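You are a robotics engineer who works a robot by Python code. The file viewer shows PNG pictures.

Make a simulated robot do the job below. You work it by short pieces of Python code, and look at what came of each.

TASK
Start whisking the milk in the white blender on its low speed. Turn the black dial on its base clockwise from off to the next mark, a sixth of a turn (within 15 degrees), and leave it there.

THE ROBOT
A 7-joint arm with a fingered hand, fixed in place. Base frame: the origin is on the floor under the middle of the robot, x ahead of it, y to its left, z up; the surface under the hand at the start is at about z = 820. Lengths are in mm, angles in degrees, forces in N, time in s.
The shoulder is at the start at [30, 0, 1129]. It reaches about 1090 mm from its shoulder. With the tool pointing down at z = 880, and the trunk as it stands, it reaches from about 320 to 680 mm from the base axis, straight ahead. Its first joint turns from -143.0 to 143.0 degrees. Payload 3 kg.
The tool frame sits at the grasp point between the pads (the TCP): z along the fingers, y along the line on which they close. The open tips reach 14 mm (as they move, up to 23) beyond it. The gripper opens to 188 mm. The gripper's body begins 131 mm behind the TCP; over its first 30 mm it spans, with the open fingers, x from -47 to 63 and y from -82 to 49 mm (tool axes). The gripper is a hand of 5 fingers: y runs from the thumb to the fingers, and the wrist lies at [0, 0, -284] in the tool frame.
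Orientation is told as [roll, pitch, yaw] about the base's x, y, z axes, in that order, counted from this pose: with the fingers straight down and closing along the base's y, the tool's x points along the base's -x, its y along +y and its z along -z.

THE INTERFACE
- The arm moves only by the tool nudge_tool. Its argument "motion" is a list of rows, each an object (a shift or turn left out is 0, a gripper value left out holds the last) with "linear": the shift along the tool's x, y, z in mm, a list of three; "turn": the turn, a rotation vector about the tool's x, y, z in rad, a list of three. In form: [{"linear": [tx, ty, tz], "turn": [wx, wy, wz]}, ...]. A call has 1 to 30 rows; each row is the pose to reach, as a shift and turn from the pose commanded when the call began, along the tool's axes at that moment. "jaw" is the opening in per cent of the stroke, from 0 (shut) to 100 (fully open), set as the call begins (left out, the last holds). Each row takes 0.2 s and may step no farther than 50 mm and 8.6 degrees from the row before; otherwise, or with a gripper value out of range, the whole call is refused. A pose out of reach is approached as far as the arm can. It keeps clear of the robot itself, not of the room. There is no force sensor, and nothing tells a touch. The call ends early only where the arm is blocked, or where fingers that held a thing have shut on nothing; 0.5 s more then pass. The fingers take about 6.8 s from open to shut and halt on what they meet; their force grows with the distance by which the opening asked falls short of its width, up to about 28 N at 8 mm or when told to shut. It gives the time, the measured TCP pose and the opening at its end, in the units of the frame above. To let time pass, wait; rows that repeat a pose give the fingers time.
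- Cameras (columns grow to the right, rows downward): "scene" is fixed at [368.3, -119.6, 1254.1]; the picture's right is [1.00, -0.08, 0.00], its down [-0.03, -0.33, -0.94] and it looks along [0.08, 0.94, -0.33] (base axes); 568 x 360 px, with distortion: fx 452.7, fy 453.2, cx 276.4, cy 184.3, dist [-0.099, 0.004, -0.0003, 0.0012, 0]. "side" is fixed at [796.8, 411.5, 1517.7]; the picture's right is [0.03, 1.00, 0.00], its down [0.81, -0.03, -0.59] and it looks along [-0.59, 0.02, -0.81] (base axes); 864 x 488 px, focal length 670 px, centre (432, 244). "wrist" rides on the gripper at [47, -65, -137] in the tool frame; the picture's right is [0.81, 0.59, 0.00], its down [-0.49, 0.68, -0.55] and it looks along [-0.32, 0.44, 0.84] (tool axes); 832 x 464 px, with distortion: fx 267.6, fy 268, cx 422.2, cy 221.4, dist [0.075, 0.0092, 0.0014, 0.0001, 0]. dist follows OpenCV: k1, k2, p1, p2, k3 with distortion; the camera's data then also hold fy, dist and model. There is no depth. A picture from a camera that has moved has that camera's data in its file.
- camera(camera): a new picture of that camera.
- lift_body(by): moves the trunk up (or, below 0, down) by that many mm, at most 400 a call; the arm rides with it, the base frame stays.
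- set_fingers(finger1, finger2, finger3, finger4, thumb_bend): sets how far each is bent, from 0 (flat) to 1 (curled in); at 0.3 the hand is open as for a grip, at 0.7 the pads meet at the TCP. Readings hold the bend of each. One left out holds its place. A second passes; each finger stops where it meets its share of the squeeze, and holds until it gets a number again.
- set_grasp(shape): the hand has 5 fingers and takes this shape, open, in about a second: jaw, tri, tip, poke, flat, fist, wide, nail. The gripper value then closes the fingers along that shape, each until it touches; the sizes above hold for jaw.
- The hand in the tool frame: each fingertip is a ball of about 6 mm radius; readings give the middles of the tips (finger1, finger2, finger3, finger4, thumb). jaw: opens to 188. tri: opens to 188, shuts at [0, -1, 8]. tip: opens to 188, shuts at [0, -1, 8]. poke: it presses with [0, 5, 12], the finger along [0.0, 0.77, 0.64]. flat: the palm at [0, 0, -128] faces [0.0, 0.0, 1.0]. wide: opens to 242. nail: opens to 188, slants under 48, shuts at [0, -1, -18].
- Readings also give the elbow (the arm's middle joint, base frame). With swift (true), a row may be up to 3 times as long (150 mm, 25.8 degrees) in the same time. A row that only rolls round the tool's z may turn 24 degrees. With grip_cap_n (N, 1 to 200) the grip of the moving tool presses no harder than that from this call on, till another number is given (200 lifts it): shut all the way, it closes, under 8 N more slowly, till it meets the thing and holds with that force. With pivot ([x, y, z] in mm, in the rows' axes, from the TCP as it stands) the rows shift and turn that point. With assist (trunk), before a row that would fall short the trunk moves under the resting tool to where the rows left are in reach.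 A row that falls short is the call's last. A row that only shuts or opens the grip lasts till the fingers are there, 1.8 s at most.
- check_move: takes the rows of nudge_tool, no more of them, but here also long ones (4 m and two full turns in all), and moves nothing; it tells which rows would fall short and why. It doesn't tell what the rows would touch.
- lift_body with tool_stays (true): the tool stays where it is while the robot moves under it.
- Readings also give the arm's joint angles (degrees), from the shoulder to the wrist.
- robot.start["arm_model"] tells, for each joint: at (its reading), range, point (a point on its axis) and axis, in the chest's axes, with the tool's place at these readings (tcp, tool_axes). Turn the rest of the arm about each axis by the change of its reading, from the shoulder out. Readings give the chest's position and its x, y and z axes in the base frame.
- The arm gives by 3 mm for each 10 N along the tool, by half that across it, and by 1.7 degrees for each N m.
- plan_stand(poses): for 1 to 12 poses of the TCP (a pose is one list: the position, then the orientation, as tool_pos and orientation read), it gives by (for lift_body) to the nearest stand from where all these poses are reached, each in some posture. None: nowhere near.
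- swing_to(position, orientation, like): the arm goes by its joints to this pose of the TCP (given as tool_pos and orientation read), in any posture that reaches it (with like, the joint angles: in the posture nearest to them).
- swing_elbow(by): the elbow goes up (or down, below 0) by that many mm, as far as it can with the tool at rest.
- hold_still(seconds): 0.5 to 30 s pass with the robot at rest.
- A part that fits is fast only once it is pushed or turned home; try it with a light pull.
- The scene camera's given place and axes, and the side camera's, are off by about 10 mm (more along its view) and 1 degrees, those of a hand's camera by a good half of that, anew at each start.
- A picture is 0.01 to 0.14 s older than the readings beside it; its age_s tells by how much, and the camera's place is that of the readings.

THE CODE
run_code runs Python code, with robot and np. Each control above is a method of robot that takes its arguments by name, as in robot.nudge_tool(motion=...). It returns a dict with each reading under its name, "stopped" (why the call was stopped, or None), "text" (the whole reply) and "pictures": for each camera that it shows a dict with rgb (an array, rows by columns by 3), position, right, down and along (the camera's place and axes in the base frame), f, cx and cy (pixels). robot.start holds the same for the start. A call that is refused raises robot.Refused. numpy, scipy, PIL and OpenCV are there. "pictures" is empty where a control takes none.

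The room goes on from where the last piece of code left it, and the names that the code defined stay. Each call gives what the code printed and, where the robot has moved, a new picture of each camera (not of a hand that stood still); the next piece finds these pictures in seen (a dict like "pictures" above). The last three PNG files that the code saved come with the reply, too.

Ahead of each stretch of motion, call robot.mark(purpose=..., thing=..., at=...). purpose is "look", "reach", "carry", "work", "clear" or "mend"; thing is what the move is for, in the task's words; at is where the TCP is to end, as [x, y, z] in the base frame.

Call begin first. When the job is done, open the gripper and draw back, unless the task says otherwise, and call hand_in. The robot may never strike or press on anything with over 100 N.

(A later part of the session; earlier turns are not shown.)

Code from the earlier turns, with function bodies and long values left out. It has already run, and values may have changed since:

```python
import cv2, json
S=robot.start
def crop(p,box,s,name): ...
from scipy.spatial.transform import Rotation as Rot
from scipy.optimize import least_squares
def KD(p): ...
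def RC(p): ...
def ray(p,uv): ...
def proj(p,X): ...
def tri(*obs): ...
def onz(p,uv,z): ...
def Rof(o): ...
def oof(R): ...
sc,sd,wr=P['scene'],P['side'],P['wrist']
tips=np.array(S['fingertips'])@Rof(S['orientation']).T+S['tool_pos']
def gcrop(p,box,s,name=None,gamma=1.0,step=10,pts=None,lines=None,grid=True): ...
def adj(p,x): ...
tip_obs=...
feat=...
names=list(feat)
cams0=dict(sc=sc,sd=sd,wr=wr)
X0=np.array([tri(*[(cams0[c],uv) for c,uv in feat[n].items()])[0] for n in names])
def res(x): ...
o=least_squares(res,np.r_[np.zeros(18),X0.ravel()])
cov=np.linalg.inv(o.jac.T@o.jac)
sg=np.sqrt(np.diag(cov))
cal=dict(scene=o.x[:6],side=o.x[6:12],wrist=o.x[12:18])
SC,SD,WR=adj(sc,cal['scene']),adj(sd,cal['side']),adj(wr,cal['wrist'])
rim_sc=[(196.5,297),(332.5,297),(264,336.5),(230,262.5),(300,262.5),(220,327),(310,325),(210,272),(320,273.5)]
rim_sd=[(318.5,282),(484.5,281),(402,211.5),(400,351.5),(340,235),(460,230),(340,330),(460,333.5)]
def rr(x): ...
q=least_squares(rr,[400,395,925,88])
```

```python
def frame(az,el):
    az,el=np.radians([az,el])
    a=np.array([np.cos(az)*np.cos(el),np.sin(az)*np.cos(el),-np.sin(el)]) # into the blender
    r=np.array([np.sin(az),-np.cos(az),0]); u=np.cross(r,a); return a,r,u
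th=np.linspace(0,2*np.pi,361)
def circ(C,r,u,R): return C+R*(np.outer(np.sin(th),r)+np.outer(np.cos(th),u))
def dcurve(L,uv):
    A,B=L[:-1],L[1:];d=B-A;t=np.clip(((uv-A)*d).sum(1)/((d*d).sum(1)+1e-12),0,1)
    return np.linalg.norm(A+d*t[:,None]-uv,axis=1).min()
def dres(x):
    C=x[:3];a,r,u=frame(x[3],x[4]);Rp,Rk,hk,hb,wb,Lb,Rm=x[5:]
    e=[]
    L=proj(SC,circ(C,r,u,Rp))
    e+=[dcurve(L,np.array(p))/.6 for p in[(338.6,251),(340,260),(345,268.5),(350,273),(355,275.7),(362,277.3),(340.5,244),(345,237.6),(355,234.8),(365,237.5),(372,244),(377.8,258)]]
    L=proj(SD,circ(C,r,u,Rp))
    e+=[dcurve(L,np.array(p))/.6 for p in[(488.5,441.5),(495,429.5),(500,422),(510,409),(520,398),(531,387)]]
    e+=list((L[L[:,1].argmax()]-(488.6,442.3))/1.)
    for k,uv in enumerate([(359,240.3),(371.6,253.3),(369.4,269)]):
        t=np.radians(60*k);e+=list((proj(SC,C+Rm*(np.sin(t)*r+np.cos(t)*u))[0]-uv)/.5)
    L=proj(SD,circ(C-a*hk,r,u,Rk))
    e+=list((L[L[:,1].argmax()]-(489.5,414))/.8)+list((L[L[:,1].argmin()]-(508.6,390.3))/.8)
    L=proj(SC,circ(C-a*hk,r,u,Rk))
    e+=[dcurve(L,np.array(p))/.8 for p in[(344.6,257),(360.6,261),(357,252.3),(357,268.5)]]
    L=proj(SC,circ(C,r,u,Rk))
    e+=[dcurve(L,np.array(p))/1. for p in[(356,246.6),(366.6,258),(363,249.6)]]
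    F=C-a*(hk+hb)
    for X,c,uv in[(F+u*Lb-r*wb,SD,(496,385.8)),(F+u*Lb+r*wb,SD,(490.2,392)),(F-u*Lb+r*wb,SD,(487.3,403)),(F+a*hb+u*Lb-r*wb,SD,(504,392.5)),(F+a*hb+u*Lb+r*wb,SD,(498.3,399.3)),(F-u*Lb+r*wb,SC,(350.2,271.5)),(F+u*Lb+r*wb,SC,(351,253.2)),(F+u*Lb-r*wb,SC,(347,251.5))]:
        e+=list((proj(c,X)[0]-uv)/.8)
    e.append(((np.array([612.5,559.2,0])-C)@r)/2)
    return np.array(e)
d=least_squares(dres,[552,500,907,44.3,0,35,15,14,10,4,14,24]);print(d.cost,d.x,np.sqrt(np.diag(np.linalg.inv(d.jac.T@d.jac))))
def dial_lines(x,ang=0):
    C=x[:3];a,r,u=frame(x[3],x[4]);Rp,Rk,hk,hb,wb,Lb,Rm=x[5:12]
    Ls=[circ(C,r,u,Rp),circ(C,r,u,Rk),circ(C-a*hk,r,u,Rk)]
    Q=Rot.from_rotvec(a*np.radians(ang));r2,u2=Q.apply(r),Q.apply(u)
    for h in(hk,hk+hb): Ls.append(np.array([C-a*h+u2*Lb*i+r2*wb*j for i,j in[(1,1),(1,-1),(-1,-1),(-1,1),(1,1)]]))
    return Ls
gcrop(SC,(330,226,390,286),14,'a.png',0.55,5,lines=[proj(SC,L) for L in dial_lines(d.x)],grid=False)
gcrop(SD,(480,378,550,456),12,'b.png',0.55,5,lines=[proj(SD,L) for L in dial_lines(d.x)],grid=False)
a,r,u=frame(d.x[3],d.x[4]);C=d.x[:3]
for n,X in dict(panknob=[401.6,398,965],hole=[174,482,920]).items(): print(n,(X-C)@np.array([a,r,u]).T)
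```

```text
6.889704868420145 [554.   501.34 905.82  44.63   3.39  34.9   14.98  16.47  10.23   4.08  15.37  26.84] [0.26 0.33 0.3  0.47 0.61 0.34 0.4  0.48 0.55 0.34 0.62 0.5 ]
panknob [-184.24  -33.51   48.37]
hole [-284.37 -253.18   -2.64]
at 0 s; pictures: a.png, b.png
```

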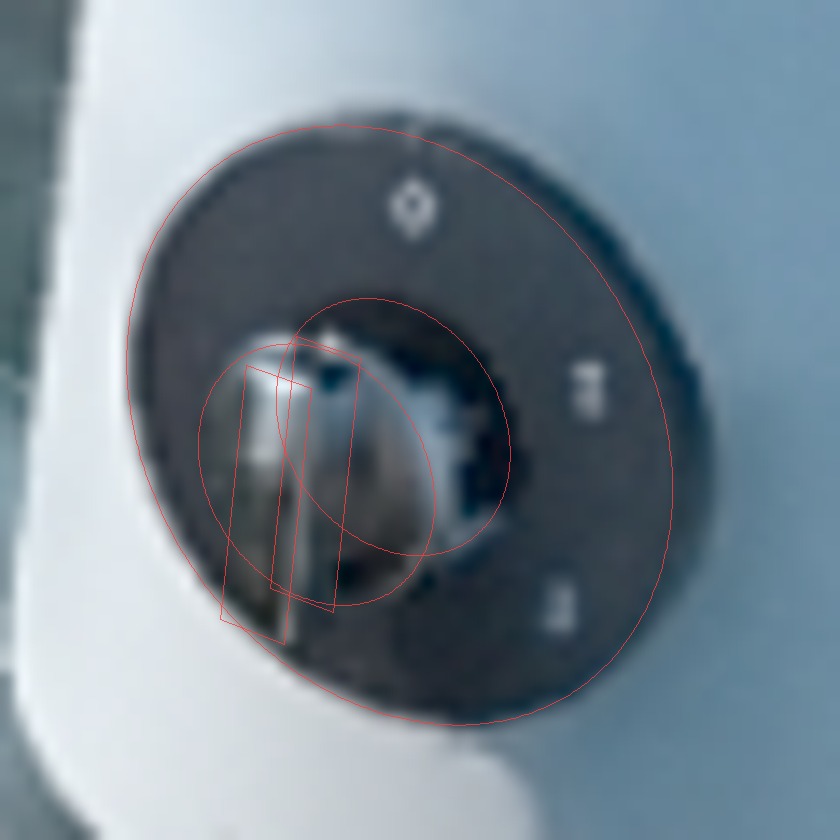

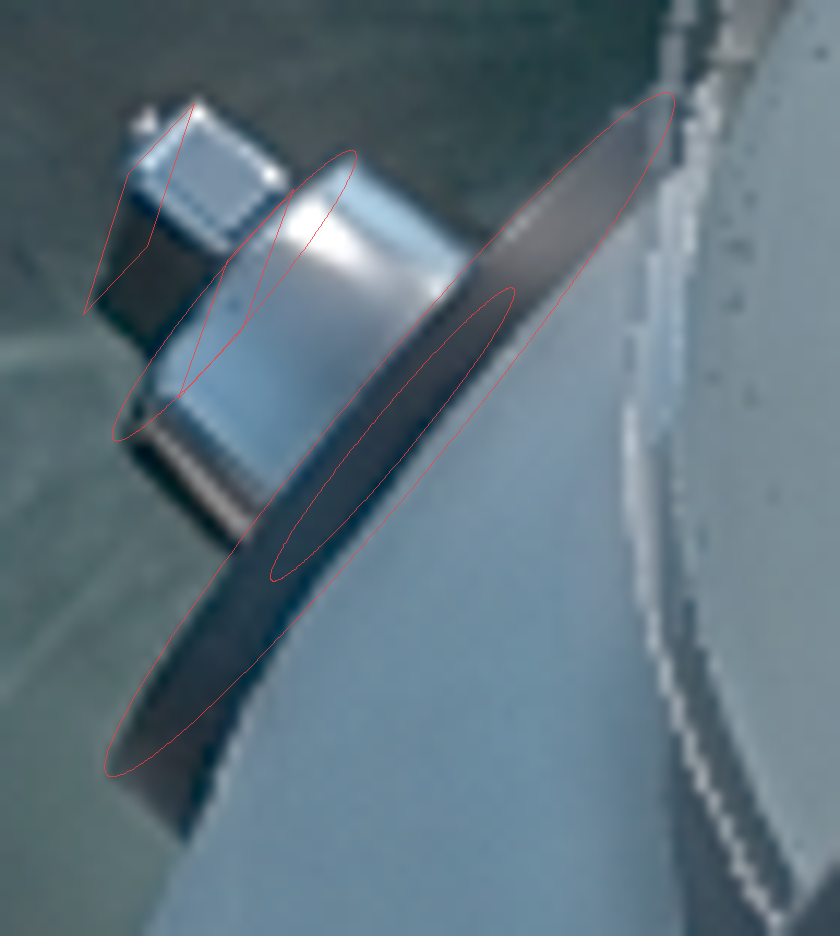

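```python
Rs=Rof(S['orientation']);Ts=np.array(S['tool_pos'])
ANG=dict(f1=-18,f2=54,f3=126,f4=198,th=270)
def infinger(cam,uv,f,R,T,hw=7):
    o_,d_=ray(cam,uv);o_=R.T@(o_-T);d_=R.T@d_
    t=np.radians(ANG[f]);e=np.array([np.cos(t),np.sin(t),0]);n=np.array([-np.sin(t),np.cos(t),0])
    s=(np.sign(o_@n)*hw-o_@n)/(d_@n);X=o_+s*d_;return np.array([X@e,X[2]])
for cam,f,L in[(SD,'th',[(441,40),(424,79)]),(SD,'f3',[(602.5,68.5),(607.5,113.5)]),(SC,'f1',[(139,70),(111.7,115.3),(104,149)]),(SC,'f4',[(194,69),(223.5,113),(235.5,146.7)]),(WR,'f1',[(628,119),(589,46.5)]),(WR,'th',[(240,118),(272,43)])]:
    print(f,[infinger(cam,uv,f,Rs,Ts) for uv in L])
def toolR(theta,phi,top=198,fr=None):
    a,r,u=fr if fr is not None else frame(d.x[3],d.x[4])
    t=np.radians(theta);z=a*np.cos(t)-u*np.sin(t);e=a*np.sin(t)+u*np.cos(t);w=np.cross(z,e)
    k=np.radians(top);x=e*np.cos(k)-w*np.sin(k);y=np.cross(z,x)
    return Rot.from_rotvec(a*np.radians(phi)).as_matrix()@np.array([x,y,z]).T
def rows_for(poses,R,T):
    return [dict(linear=[float(v) for v in R.T@(p-T)],turn=[float(v) for v in Rot.from_matrix(R.T@Q).as_rotvec()]) for p,Q in poses]
G=C-a*11.5
pin=np.array([6.8*np.cos(np.radians(198)),6.8*np.sin(np.radians(198)),12])
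ps=[(C-75*a+125*u,toolR(60,0))]+[(G-toolR(60,f)@pin,toolR(60,f)) for f in(0,15,30,45,60,70)]
for p,Q in ps: print(p,oof(Q))
print(robot.check_move(motion=rows_for(ps,Rs,Ts))['text'])
print(robot.plan_stand(poses=[[float(v) for v in np.r_[p,oof(Q)]] for p,Q in ps])['text'])
gcrop(sc,(90,0,260,130),7,'a.png',0.7,10)
```

```text
th [array([ 79.86, -72.89]), array([ 95.66, -28.37])]
f3 [array([ 79.16, -73.07]), array([ 94.42, -28.22])]
f1 [array([  39.59, -129.41]), array([ 79.89, -72.73]), array([ 94.62, -28.4 ])]
f4 [array([  40.54, -129.5 ]), array([ 79.69, -72.72]), array([ 95.28, -27.43])]
f1 [array([ 79.54, -71.6 ]), array([ 94.45, -28.51])]
th [array([ 79.61, -72.38]), array([ 95.2, -28.5])]
[ 505.98  453.94 1035.03] [ -8.8  -25.21  64.6 ]
[537.68 485.23 914.18] [ -8.8  -25.21  64.6 ]
[538.94 483.93 913.94] [  7.42 -29.32  56.23]
[540.09 482.7  913.25] [ 24.64 -31.11  46.63]
[541.06 481.63 912.14] [ 42.05 -30.34  36.79]
[541.78 480.78 910.69] [ 58.74 -27.12  27.82]
[542.1  480.36 909.59] [ 69.18 -23.8   22.74]
would fall short: row 7 (row 7: joint 2 at its end (1 is at the shoulder); short by 3.0 mm and 6.0 degrees; the last pose is in reach with the trunk moved by -50.0 mm; with assist the robot looks for a place from which the rows are in reach)
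fingertips at the last pose, as now bent (base frame): [[475.0, 447.0, 841.0], [451.0, 480.0, 951.0], [551.0, 522.0, 999.0], [635.0, 514.0, 918.0], [589.0, 468.0, 820.0]]
by: -100.0
at 0 s; pictures: scene, wrist, side, a.png
```

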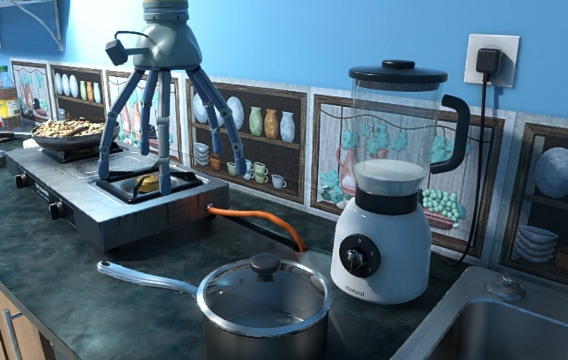

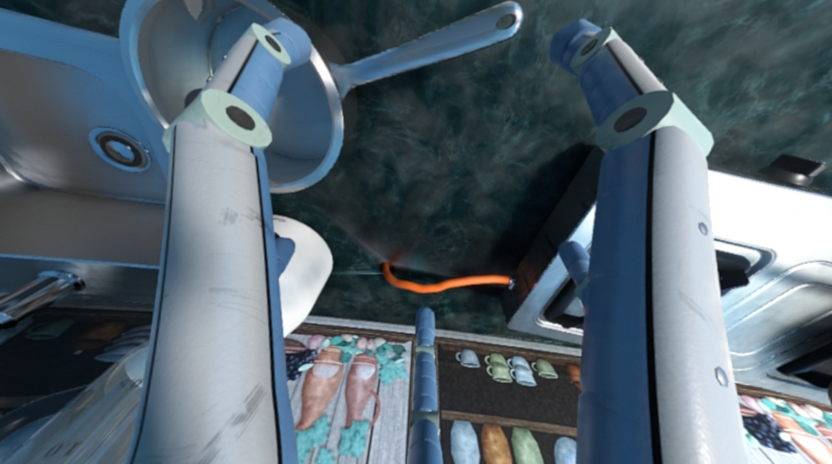

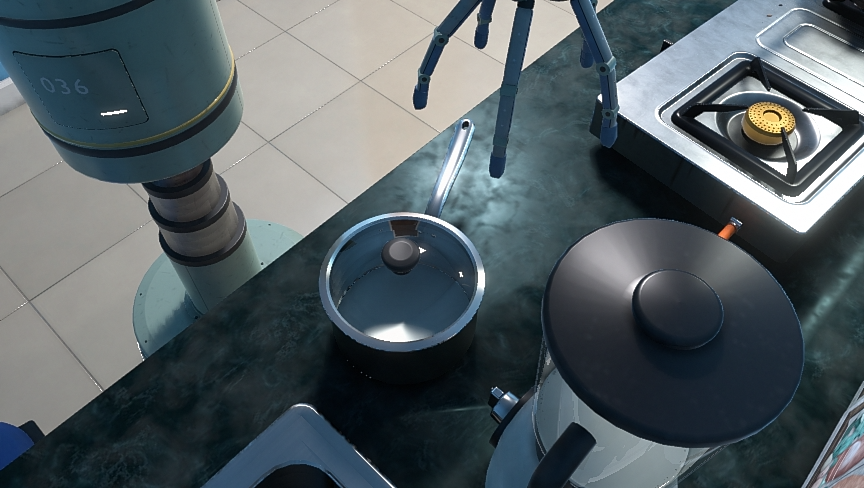

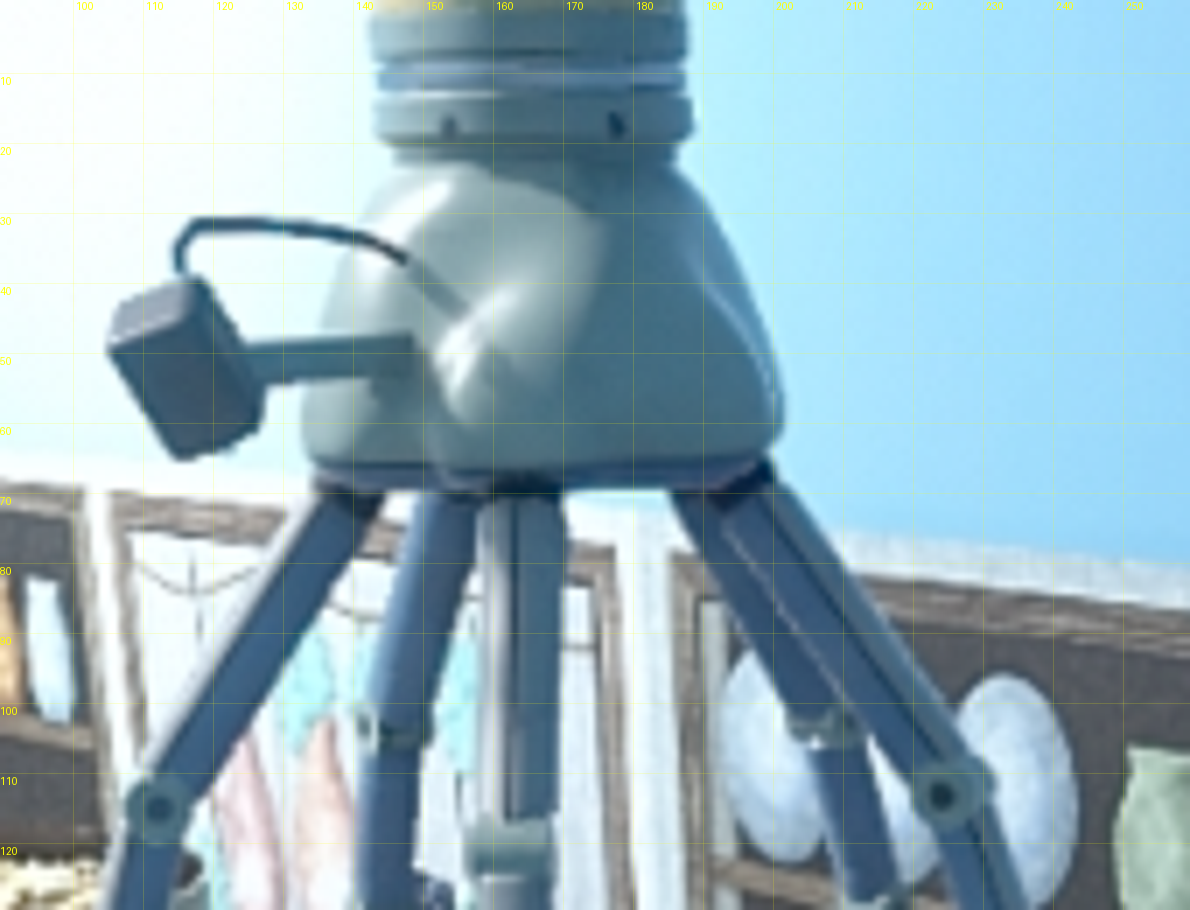

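```python
from scipy.spatial.transform import Slerp
def fjoints(b):
    A=np.array([35,19,8.])+(b-.3)/.4*(np.array([11.5,-22.5,-45.5])-np.array([35,19,8.]))
    J=[np.array([35.2,-136.2])]
    for L,t in zip((77.5,47,36.5),np.radians(A)): J.append(J[-1]+L*np.array([np.sin(t),np.cos(t)]))
    return np.array(J)
def hand(bends):
    out={}
    for (f,an),b in zip(ANG.items(),bends):
        J=fjoints(b) if np.isscalar(b) else np.array(b);t=np.radians(an);pts=[]
        for i,(r0,r1) in enumerate([(9,9),(9,8),(8,6.5)]):
            for s in np.linspace(0,1,12):
                q=J[i]*(1-s)+J[i+1]*s;pts.append([q[0]*np.cos(t),q[0]*np.sin(t),q[1],r0+(r1-r0)*s])
        out[f]=np.array(pts)
    out['palm']=np.array([[38*np.cos(t),38*np.sin(t),z,13] for t in np.linspace(0,6.28,20) for z in(-138,-155,-175,-200,-240,-284)])
    out['cam']=np.array([[50,-69,-148,24],[52,-72,-170,18]])
    return out
BC=np.array([612.5,559.2]);PC=np.array([401.3,398.2])
def prof_d(X,c,prof):
    q=np.c_[np.linalg.norm(X[:,:2]-c,axis=1),X[:,2]]
    poly=np.array(prof,np.float32)
    return np.array([-cv2.pointPolygonTest(poly,(float(x),float(z)),True) for x,z in q])
PAN=[(-50,820),(86,820),(86,912),(91,914),(91,921),(82,924),(50,935),(14,940),(14,950),(21,954),(21,963),(14,967),(-50,967)]
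BL=[(-50,820),(86,820),(86,835),(79,905),(75,950),(68,970),(52,992),(52,1020),(62,1055),(72,1160),(79,1162),(79,1180),(25,1185),(25,1197),(-50,1197)]
def clear(T,R,bends,dx=None):
    dx=d.x if dx is None else dx
    a,r,u=frame(dx[3],dx[4]);res={}
    for n,H in hand(bends).items():
        X=H[:,:3]@R.T+T;L=(X-dx[:3])@np.array([a,r,u]).T;rad=np.hypot(L[:,1],L[:,2])
        pl=np.hypot(np.maximum(rad-35,0),np.maximum(-L[:,0],0))
        for ob,dd in dict(pan=prof_d(X,PC,PAN),bl=prof_d(X,BC,BL),plate=pl,top=X[:,2]-820).items():
            m=(dd-H[:,3]).min()
            if ob not in res or m<res[ob][0]: res[ob]=(round(float(m),1),n)
    return res
print([ (b,fjoints(b)[-1]) for b in(.58,.6,.62,.635,.7,.9,1)])
for thh in(50,55,60,65):
    print(thh)
    for f in(0,20,40,60,68):
        Q=toolR(thh,f);print('  ',f,clear(G-Q@pin,Q,[.62,.62,.635,1,.635]))
ex,ey=np.eye(3)[:2]
gcrop(SC,(185,50,480,360),4,'a.png',0.7,lines=[proj(SC,circ(np.r_[c,z],ex,ey,rr_)) for c,pr in((BC,BL),(PC,PAN)) for rr_,z in pr if rr_>0],grid=False)
```

```text
[(0.58, array([33.71, 15.34])), (0.6, array([29.06, 14.63])), (0.62, array([24.46, 13.76])), (0.635, array([21.04, 13.  ])), (0.7, array([6.63, 8.75])), (0.9, array([-32.1 , -13.34])), (1, array([-47.3 , -28.48]))]
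50
   0 {'pan': (-3.6, 'f2'), 'bl': (10.0, 'f3'), 'plate': (4.6, 'th'), 'top': (62.7, 'f1')}
   20 {'pan': (4.1, 'f2'), 'bl': (9.4, 'th'), 'plate': (4.6, 'th'), 'top': (58.9, 'f1')}
   40 {'pan': (10.3, 'f1'), 'bl': (8.5, 'th'), 'plate': (4.6, 'th'), 'top': (57.8, 'f1')}
   60 {'pan': (10.1, 'f4'), 'bl': (7.6, 'th'), 'plate': (4.6, 'th'), 'top': (50.6, 'cam')}
   68 {'pan': (9.9, 'f4'), 'bl': (7.4, 'th'), 'plate': (4.6, 'th'), 'top': (32.9, 'cam')}
55
   0 {'pan': (2.0, 'f2'), 'bl': (10.1, 'th'), 'plate': (4.7, 'th'), 'top': (64.6, 'f2')}
   20 {'pan': (9.3, 'f2'), 'bl': (9.5, 'th'), 'plate': (4.7, 'th'), 'top': (60.7, 'f1')}
   40 {'pan': (10.8, 'f4'), 'bl': (8.6, 'th'), 'plate': (4.7, 'th'), 'top': (59.2, 'f1')}
   60 {'pan': (11.0, 'f4'), 'bl': (7.7, 'th'), 'plate': (4.7, 'th'), 'top': (55.4, 'cam')}
   68 {'pan': (11.1, 'f4'), 'bl': (7.5, 'th'), 'plate': (4.7, 'th'), 'top': (36.4, 'cam')}
60
   0 {'pan': (7.6, 'f2'), 'bl': (10.1, 'f3'), 'plate': (4.8, 'th'), 'top': (66.5, 'f1')}
   20 {'pan': (11.9, 'f4'), 'bl': (9.6, 'th'), 'plate': (4.8, 'th'), 'top': (62.5, 'f1')}
   40 {'pan': (12.7, 'f4'), 'bl': (8.7, 'th'), 'plate': (4.8, 'th'), 'top': (60.8, 'f1')}
   60 {'pan': (13.2, 'f4'), 'bl': (7.8, 'th'), 'plate': (4.8, 'th'), 'top': (57.5, 'th')}
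   68 {'pan': (13.3, 'f4'), 'bl': (7.6, 'th'), 'plate': (4.8, 'th'), 'top': (39.5, 'cam')}
65
   0 {'pan': (12.6, 'f4'), 'bl': (10.2, 'f3'), 'plate': (4.8, 'f3'), 'top': (68.6, 'f2')}
   20 {'pan': (13.9, 'f4'), 'bl': (9.7, 'th'), 'plate': (4.8, 'f3'), 'top': (64.4, 'f1')}
   40 {'pan': (15.2, 'f4'), 'bl': (8.8, 'th'), 'plate': (4.8, 'f3'), 'top': (62.3, 'f1')}
   60 {'pan': (16.2, 'f4'), 'bl': (7.9, 'th'), 'plate': (4.8, 'f3'), 'top': (57.7, 'th')}
   68 {'pan': (16.4, 'f4'), 'bl': (7.6, 'th'), 'plate': (4.8, 'f3'), 'top': (42.2, 'cam')}
at 0 s; pictures: a.png
```

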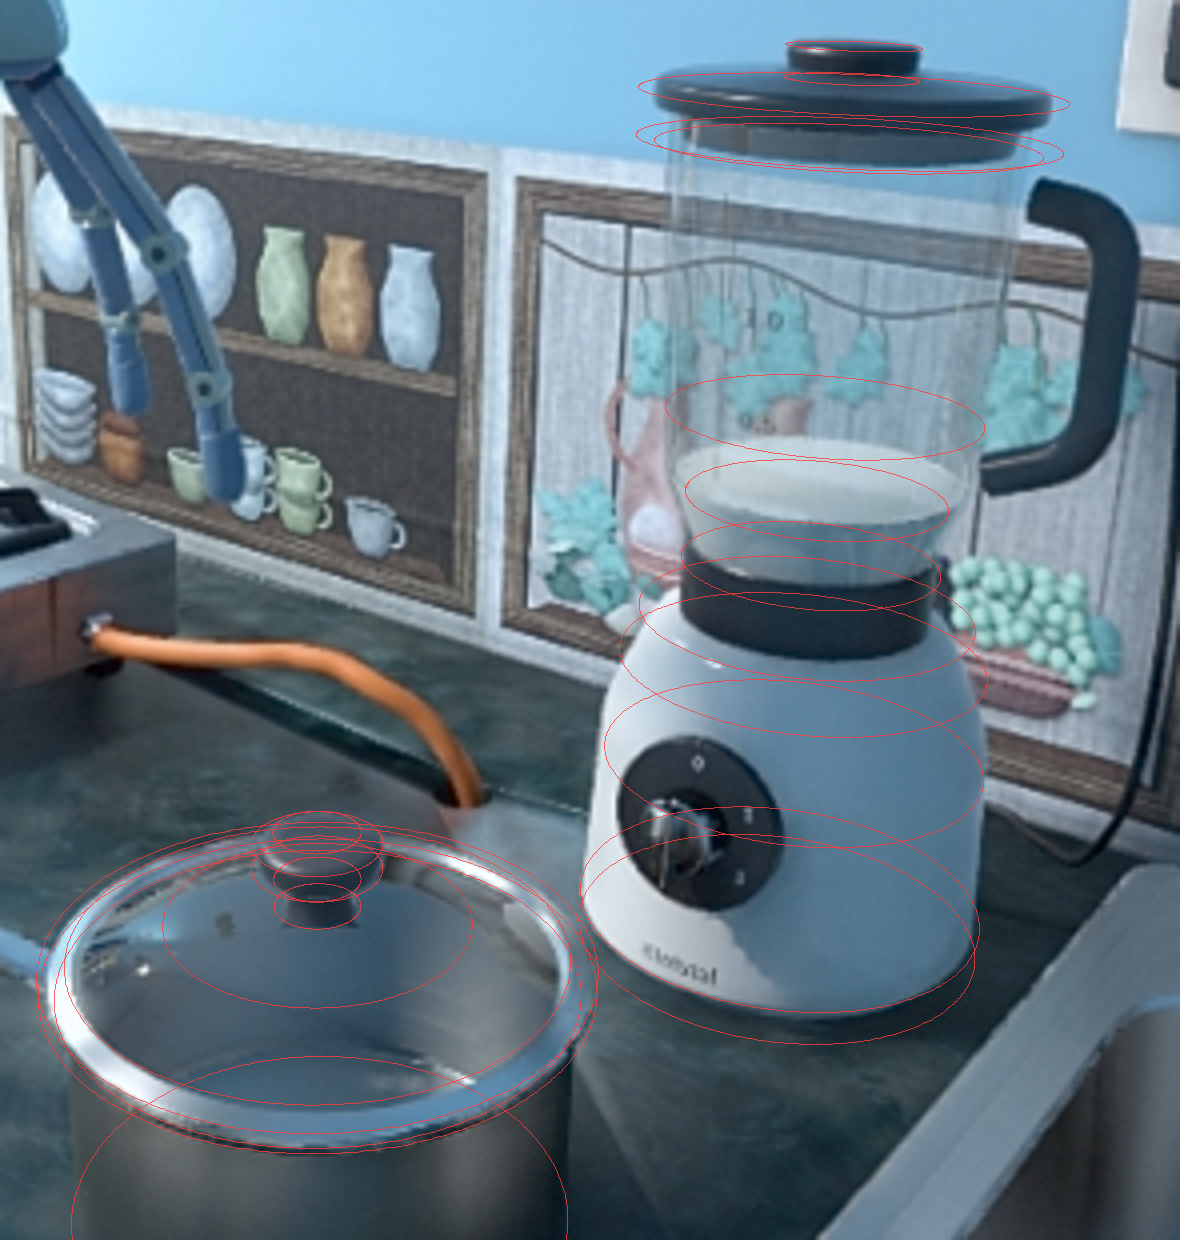

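```python
def mj(s): return s*s*(3-2*s)
def line(p0,Q0,p1,Q1,n):
    sl=Slerp([0,1],Rot.from_matrix([Q0,Q1]))
    return [(p0+(p1-p0)*mj(i/n),sl(mj(i/n)).as_matrix()) for i in range(1,n+1)]
Q1=toolR(62,2);ah=np.array([a[0],a[1],0])/np.hypot(a[0],a[1])
Tg=G-Q1@pin;T1=Tg+np.array([0,0,125])-14*ah
path=line(Ts,Rs,T1,Q1,26)
for i,(p,Q) in enumerate(path):
    b=min(.3+.4*max(0,(i+1)*.2-.2)/6.8,.58)
    if i%2: print(i,p,round(b,2),clear(p,Q,[b]*5))
print(T1,oof(Q1),Tg)
print(robot.check_move(motion=rows_for(path,Rs,Ts))['text'])
```

```text
1 [ 284.96  521.41 1061.43] 0.31 {'pan': (111.8, 'f4'), 'bl': (173.1, 'f4'), 'plate': (196.4, 'f4'), 'top': (225.3, 'f1')}
3 [ 296.56  519.22 1060.38] 0.34 {'pan': (111.9, 'th'), 'bl': (163.9, 'f4'), 'plate': (189.1, 'f4'), 'top': (220.6, 'f1')}
5 [ 314.23  515.87 1058.8 ] 0.36 {'pan': (95.2, 'th'), 'bl': (148.8, 'f4'), 'plate': (177.3, 'f4'), 'top': (214.9, 'f1')}
7 [ 336.63  511.64 1056.78] 0.38 {'pan': (79.5, 'th'), 'bl': (129.7, 'f4'), 'plate': (163.0, 'f4'), 'top': (208.7, 'f1')}
9 [ 362.4   506.76 1054.46] 0.41 {'pan': (69.8, 'th'), 'bl': (108.5, 'f4'), 'plate': (148.0, 'f4'), 'top': (202.6, 'f1')}
11 [ 390.21  501.5  1051.97] 0.43 {'pan': (70.6, 'th'), 'bl': (86.6, 'f4'), 'plate': (133.8, 'f4'), 'top': (197.0, 'f1')}
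13 [ 418.68  496.11 1049.41] 0.45 {'pan': (58.1, 'f1'), 'bl': (65.6, 'f4'), 'plate': (121.5, 'f4'), 'top': (192.3, 'f1')}
15 [ 446.49  490.85 1046.91] 0.48 {'pan': (54.1, 'f1'), 'bl': (46.5, 'f4'), 'plate': (111.5, 'f4'), 'top': (188.8, 'f1')}
17 [ 472.26  485.97 1044.59] 0.5 {'pan': (64.6, 'f1'), 'bl': (30.4, 'f4'), 'plate': (103.5, 'th'), 'top': (186.4, 'f1')}
19 [ 494.66  481.73 1042.58] 0.52 {'pan': (81.2, 'f1'), 'bl': (18.3, 'f4'), 'plate': (94.8, 'th'), 'top': (185.3, 'f1')}
21 [ 512.33  478.39 1040.99] 0.55 {'pan': (88.0, 'f1'), 'bl': (10.6, 'f4'), 'plate': (90.6, 'th'), 'top': (185.4, 'f1')}
23 [ 523.92  476.19 1039.95] 0.57 {'pan': (92.3, 'f2'), 'bl': (7.6, 'f4'), 'plate': (88.9, 'th'), 'top': (186.5, 'f1')}
25 [ 528.09  475.41 1039.57] 0.58 {'pan': (94.1, 'f2'), 'bl': (6.8, 'f4'), 'plate': (87.4, 'f1'), 'top': (187.1, 'f1')}
[ 528.09  475.41 1039.57] [ -6.   -23.99  63.35] [538.05 485.24 914.57]
every row is in reach
fingertips at the last pose, as now bent (base frame): [[518.0, 384.0, 996.0], [436.0, 468.0, 1000.0], [484.0, 564.0, 1047.0], [596.0, 539.0, 1073.0], [617.0, 428.0, 1041.0]]
at 0 s; pictures: scene, wrist, side
```

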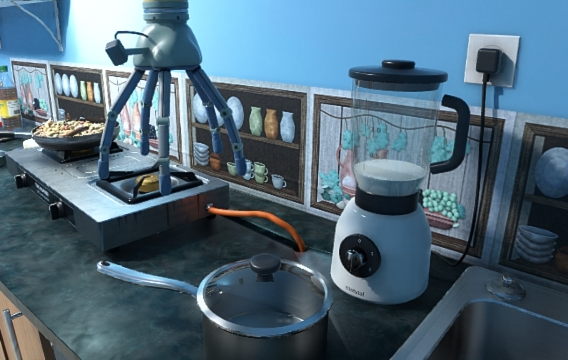

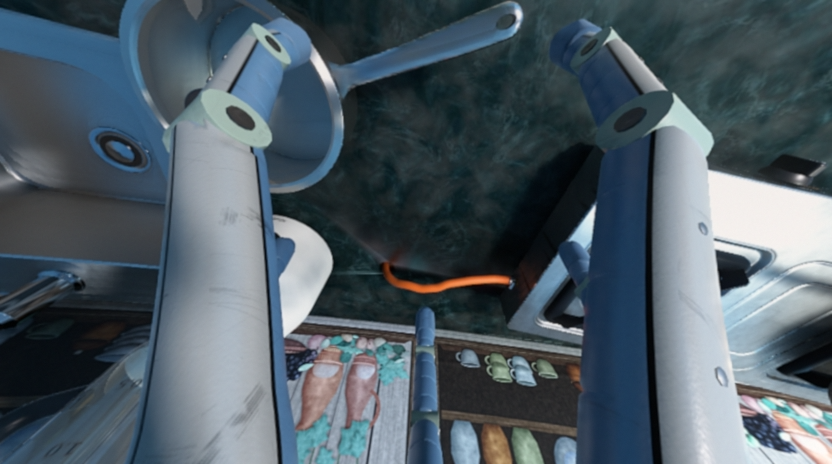

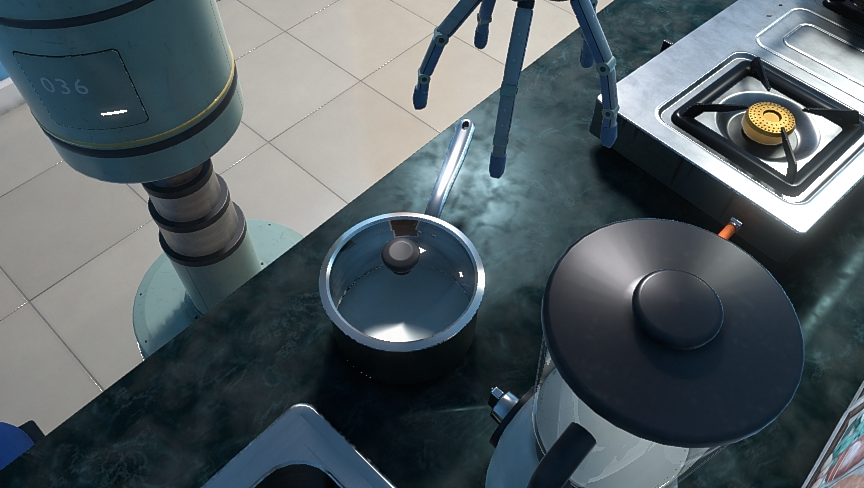

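```python
T1=Tg+np.array([0,0,125])-32*ah
path=line(Ts,Rs,T1,Q1,26)
robot.mark(purpose="reach",thing="black dial on the blender's base",at=[float(v) for v in Tg])
m=robot.nudge_tool(motion=rows_for(path,Rs,Ts),jaw=27,grip_cap_n=15)
print(m['text']);Tc,Qc=T1,Q1;m1=m
```

```text
time: 5.7
tool_pos: [515.1, 461.6, 1039.9]
orientation: [-5.9, -23.8, 63.4]
finger_gap: 49.4
shape: jaw
bend: [0.59, 0.59, 0.59, 0.59, 0.59]
fingertips: [[29.6, -9.9, 8.2], [18.2, 24.3, 8.2], [-17.3, 24.6, 7.0], [-30.2, -9.6, 7.1], [0.4, -31.9, 8.5]]
joint angles: [-53.1, 17.2, 9.4, 16.7, -10.2, 12.2, -109.6]
elbow: [306.4, 242.6, 1443.1]
joints allow a turn about the tool's z of: [290.0, -60.0]
trunk travel left (down, up): [-237.0, 253.0]
chest position: [0.3, 0.0, 1215.1]
chest axes: [[1.0, 0.0, 0.0001], [0.0, 1.0, 0.0001], [-0.0001, -0.0001, 1.0]]
at 6 s; pictures: scene, wrist, side
```

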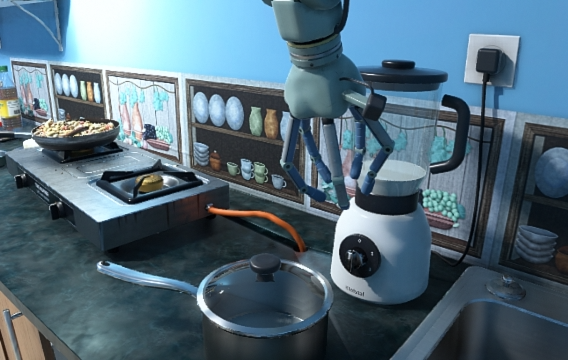

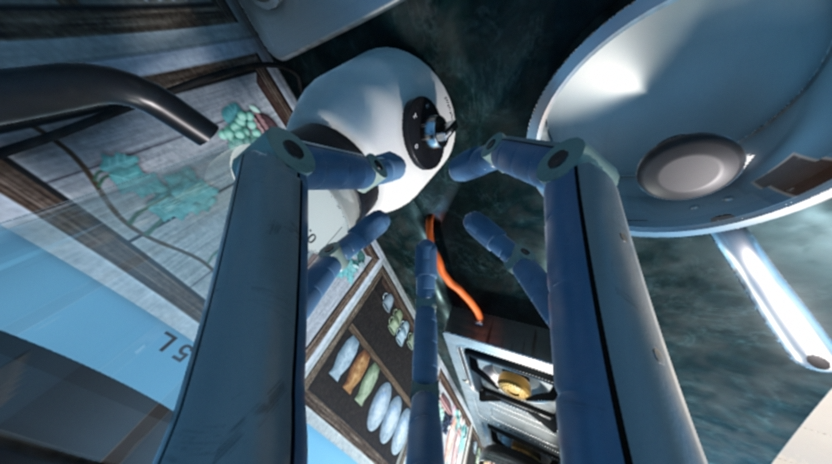

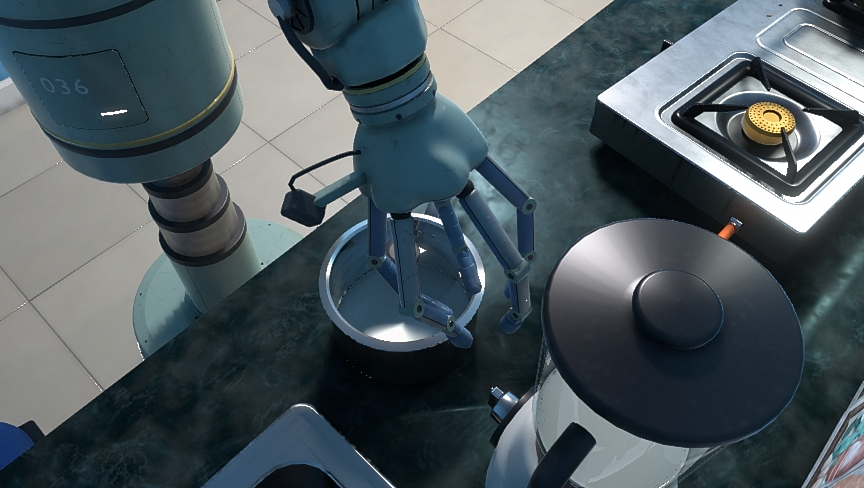

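```python
V1=dict(seen)
gcrop(V1['side'],(350,140,560,360),5,'a.png',0.6,10)
gcrop(V1['wrist'],(260,80,620,320),3,'b.png',0.6,20)
gcrop(V1['scene'],(270,90,410,220),7,'c.png',0.6,10)
W1=adj(V1['wrist'],cal['wrist'])
print(tri((W1,(210,135)),(WR,(78,283))))
o_,d_=ray(W1,(210,135))
for s in(200,300,400,500): X=o_+s*d_;print(s,X,(X-C)@np.array([a,r,u]).T,proj(WR,X),proj(SC,X),proj(SD,X))
```

```text
(array([ 585.65,  437.55, 1051.86]), [39.7, 39.7])
200 [ 639.26  481.97 1060.46] [ 37.84  73.68 157.16] [[ 40.42 397.75]] [[426.08 163.62]] [[520.64 445.34]]
300 [ 699.38  548.19 1015.75] [129.64  68.79 117.81] [[142.88 389.97]] [[442.02 177.39]] [[618.39 549.27]]
400 [759.5  614.42 971.04] [221.44  63.89  78.46] [[197.69 386.77]] [[454.59 188.29]] [[715.21 652.22]]
500 [819.62 680.65 926.33] [313.24  58.99  39.11] [[232.2  385.17]] [[464.76 197.14]] [[811.13 754.2 ]]
at 6 s; pictures: a.png, b.png, c.png
```

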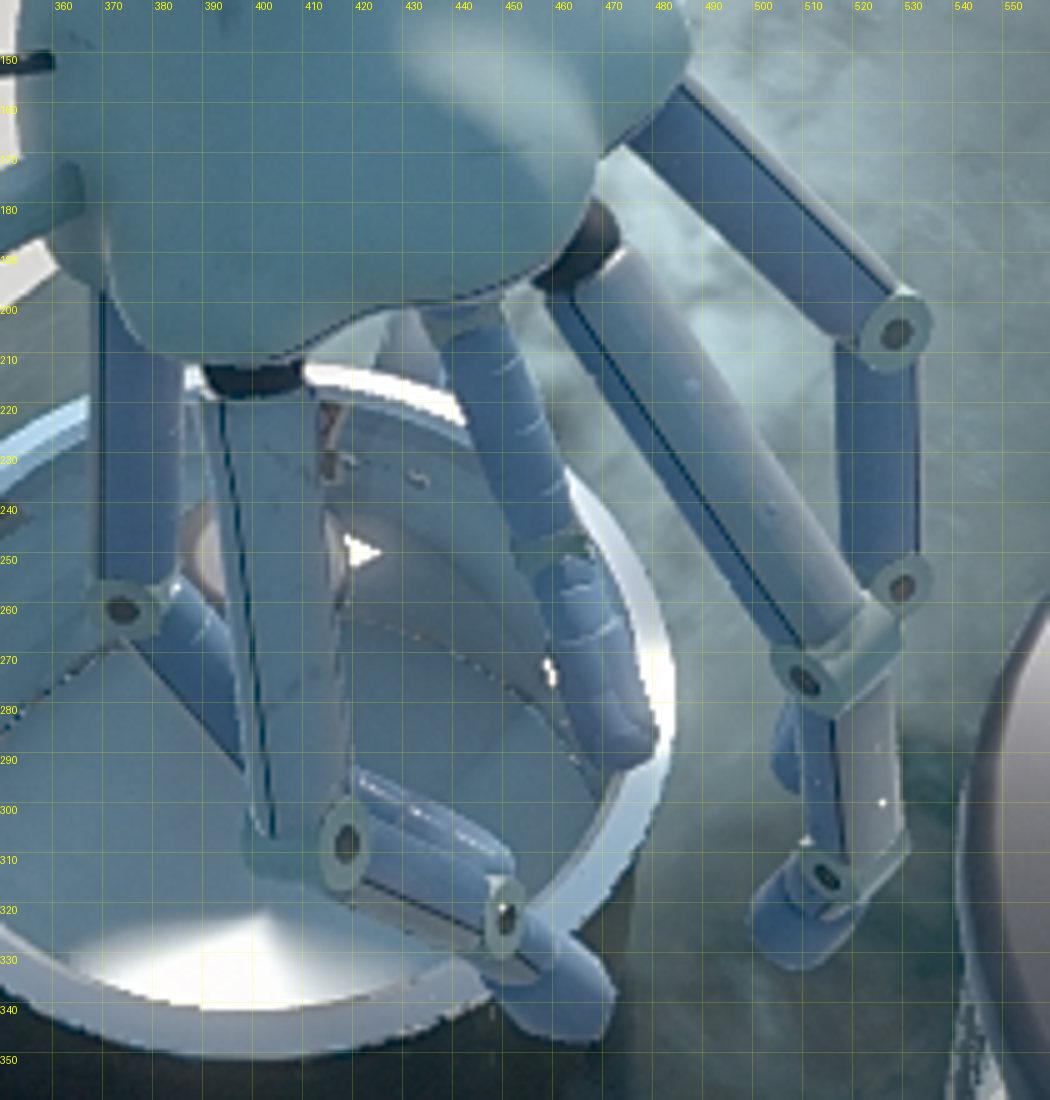

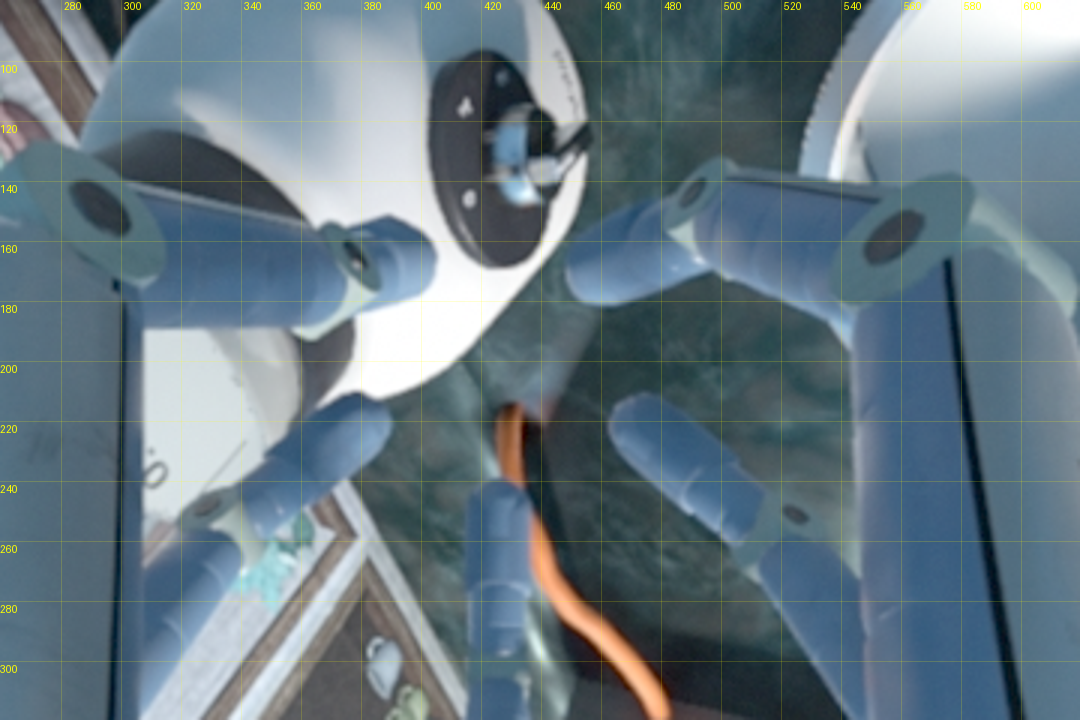

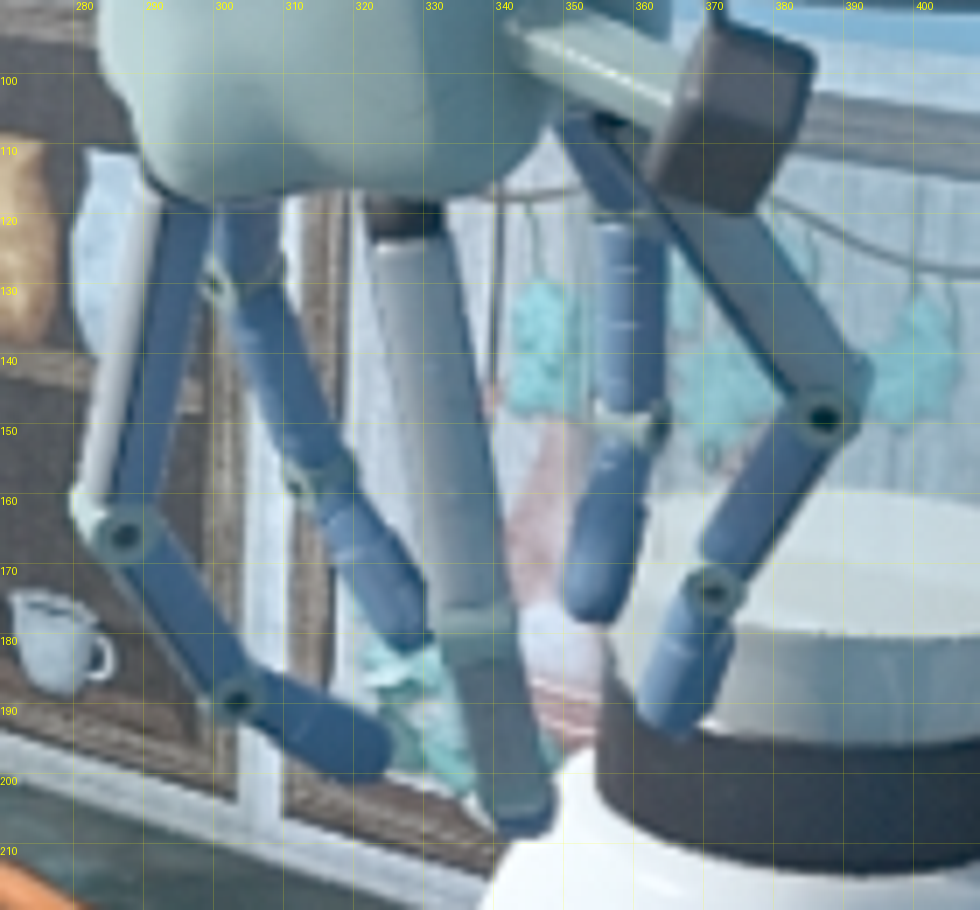

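```python
R1m=Rof(m1['orientation']);T1m=np.array(m1['tool_pos'])
J1obs=[(SD,'th',[(419,308.2),(451,322.7)]),(SD,'f3',[(529,206.3),(530,257)]),(SD,'f4',[(510.6,275.6),(515,315)]),(SD,'f1',[(374,261.5)]),(SC,'th',[(387,149.3),(371.5,174.3)]),(SC,'f2',[(287.3,166),(303.3,189.5)]),(W1,'f1',[(557.7,158.7),(490.5,144.3)]),(W1,'th',[(293,149),(378,165)]),(W1,'f2',[(524.7,251)])]
for cam,f,L in J1obs: print(f,[infinger(cam,uv,f,R1m,T1m) for uv in L])
print(fjoints(.59))
gcrop(W1,(390,85,470,180),12,'a.png',0.6,5,lines=[proj(W1,L) for L in dial_lines(d.x)])
gcrop(W1,(390,85,470,180),12,'b.png',0.6,5)
for z in(900,1000,1050,1100): X=onz(WR,(78,283),z);print(X,(X-C)@np.array([a,r,u]).T,proj(SC,X))
```

```text
th [array([ 65.64, -68.  ]), array([ 41.83, -27.53])]
f3 [array([ 68.05, -68.16]), array([ 56.19, -22.84])]
f4 [array([ 69.24, -71.21]), array([ 58.46, -26.46])]
f1 [array([ 62.85, -69.18])]
th [array([ 66.06, -67.31]), array([ 42.63, -26.27])]
f2 [array([ 68.33, -68.02]), array([ 56.67, -22.75])]
f1 [array([ 64.82, -64.87]), array([ 53.  , -21.01])]
th [array([ 68.9 , -68.22]), array([ 45.7 , -29.72])]
f2 [array([ 51.64, -22.25])]
[[  35.2  -136.2 ]
 [  59.1   -62.48]
 [  50.06  -16.35]
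 [  31.38   15.  ]]
[786.16 416.6  900.  ] [105.85 223.4    0.44] [[523.97 278.93]]
[ 599.35  429.21 1000.  ] [-23.93  83.19  92.93] [[408.34 218.41]]
[ 505.95  435.52 1050.  ] [-88.83  13.09 139.17] [[341.78 183.83]]
[ 412.54  441.82 1100.  ] [-153.72  -57.01  185.42] [[269.89 146.66]]
at 6 s; pictures: a.png, b.png
```

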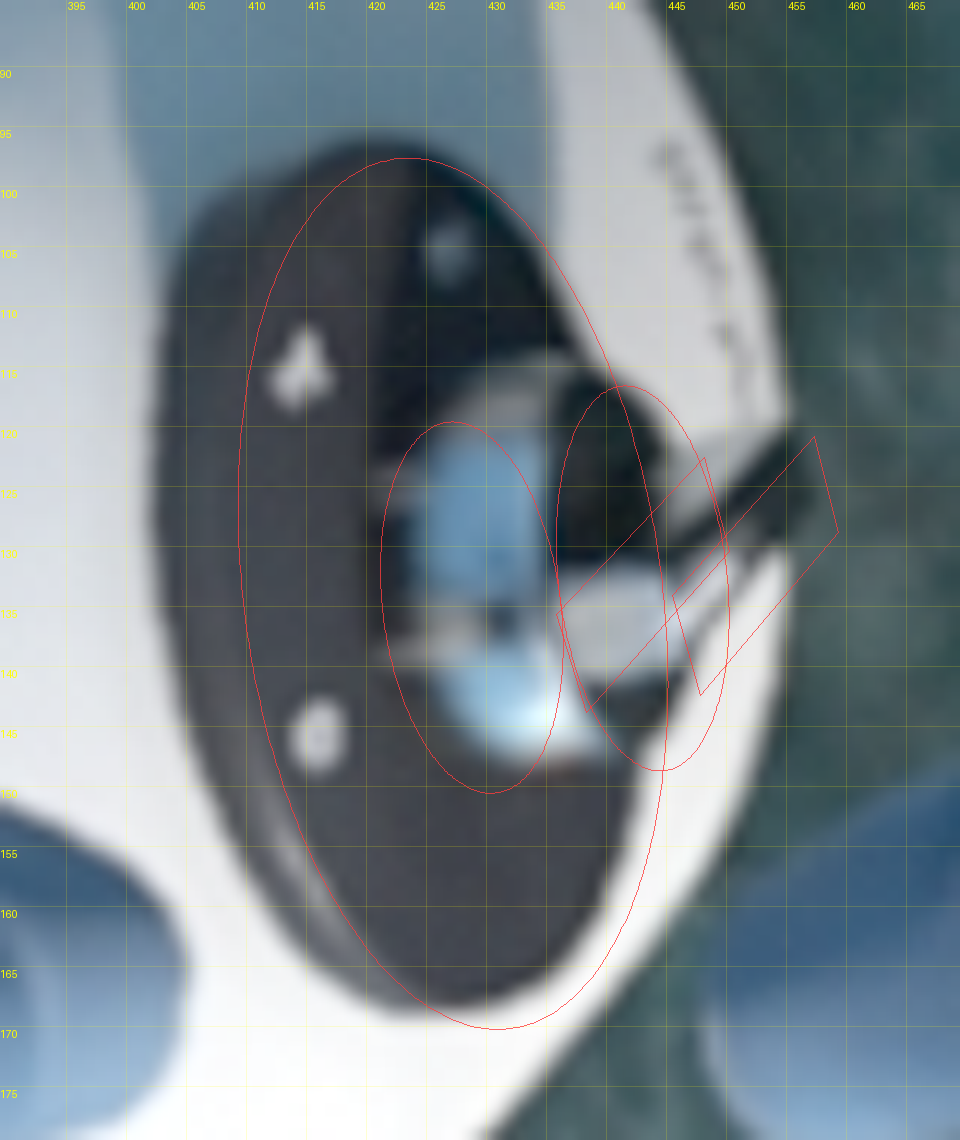

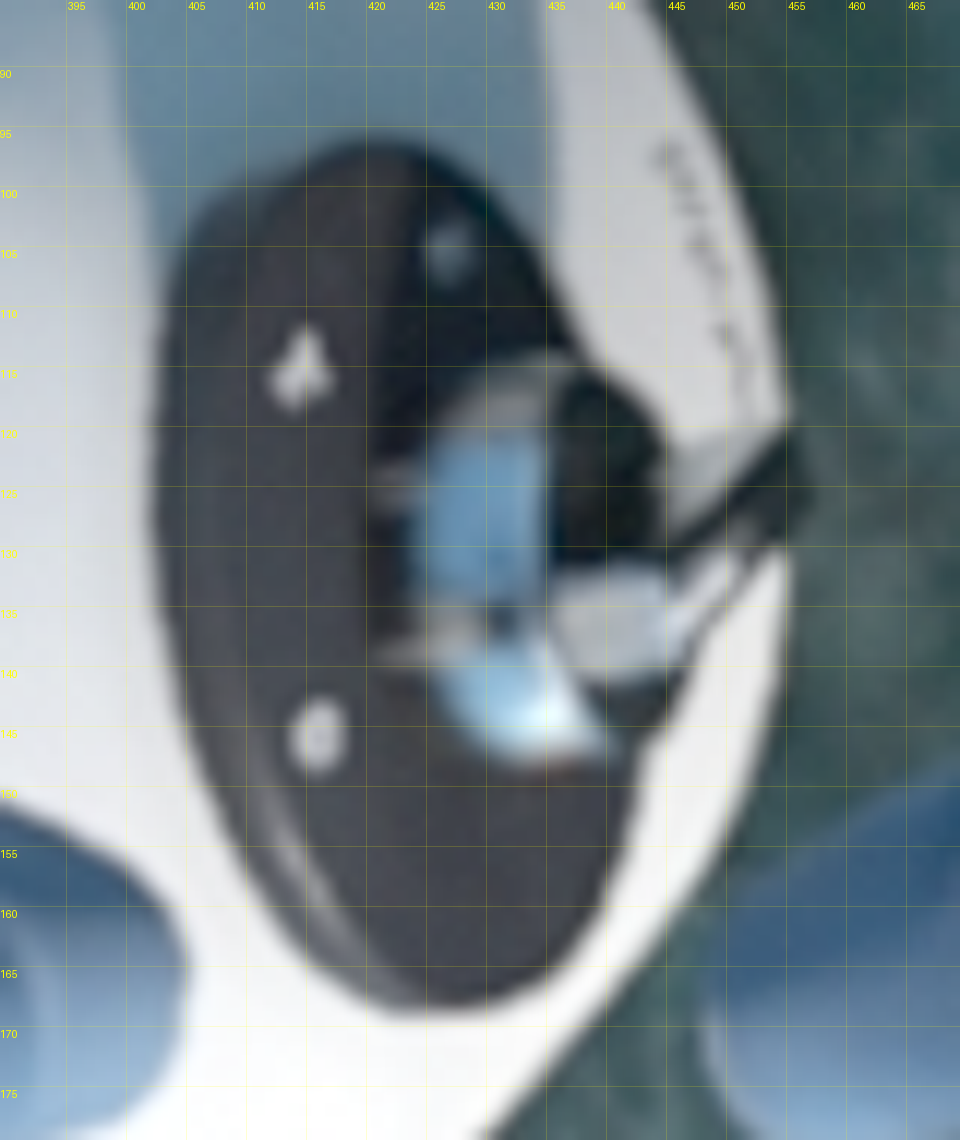

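```python
m=robot.set_fingers(finger1=0.615,finger2=0.615,finger4=0.92)
print(m['text']);m2=m
```

```text
time: 7.0
tool_pos: [515.1, 461.4, 1039.6]
orientation: [-5.9, -23.8, 63.4]
finger_gap: 19.8
shape: fingers
bend: [0.61, 0.61, 0.59, 0.75, 0.59]
fingertips: [[26.4, -7.0, 8.7], [15.6, 22.1, 8.3], [-17.3, 24.6, 7.0], [6.2, 1.9, -5.6], [0.4, -31.9, 8.5]]
joint angles: [-53.1, 17.2, 9.4, 16.7, -10.2, 12.2, -109.6]
elbow: [307.1, 242.8, 1446.6]
trunk travel left (down, up): [-237.0, 253.0]
chest position: [0.4, 0.1, 1215.1]
chest axes: [[1.0, 0.0, 0.0], [0.0, 1.0, 0.0], [0.0, 0.0, 1.0]]
at 7 s; pictures: scene, wrist, side
```

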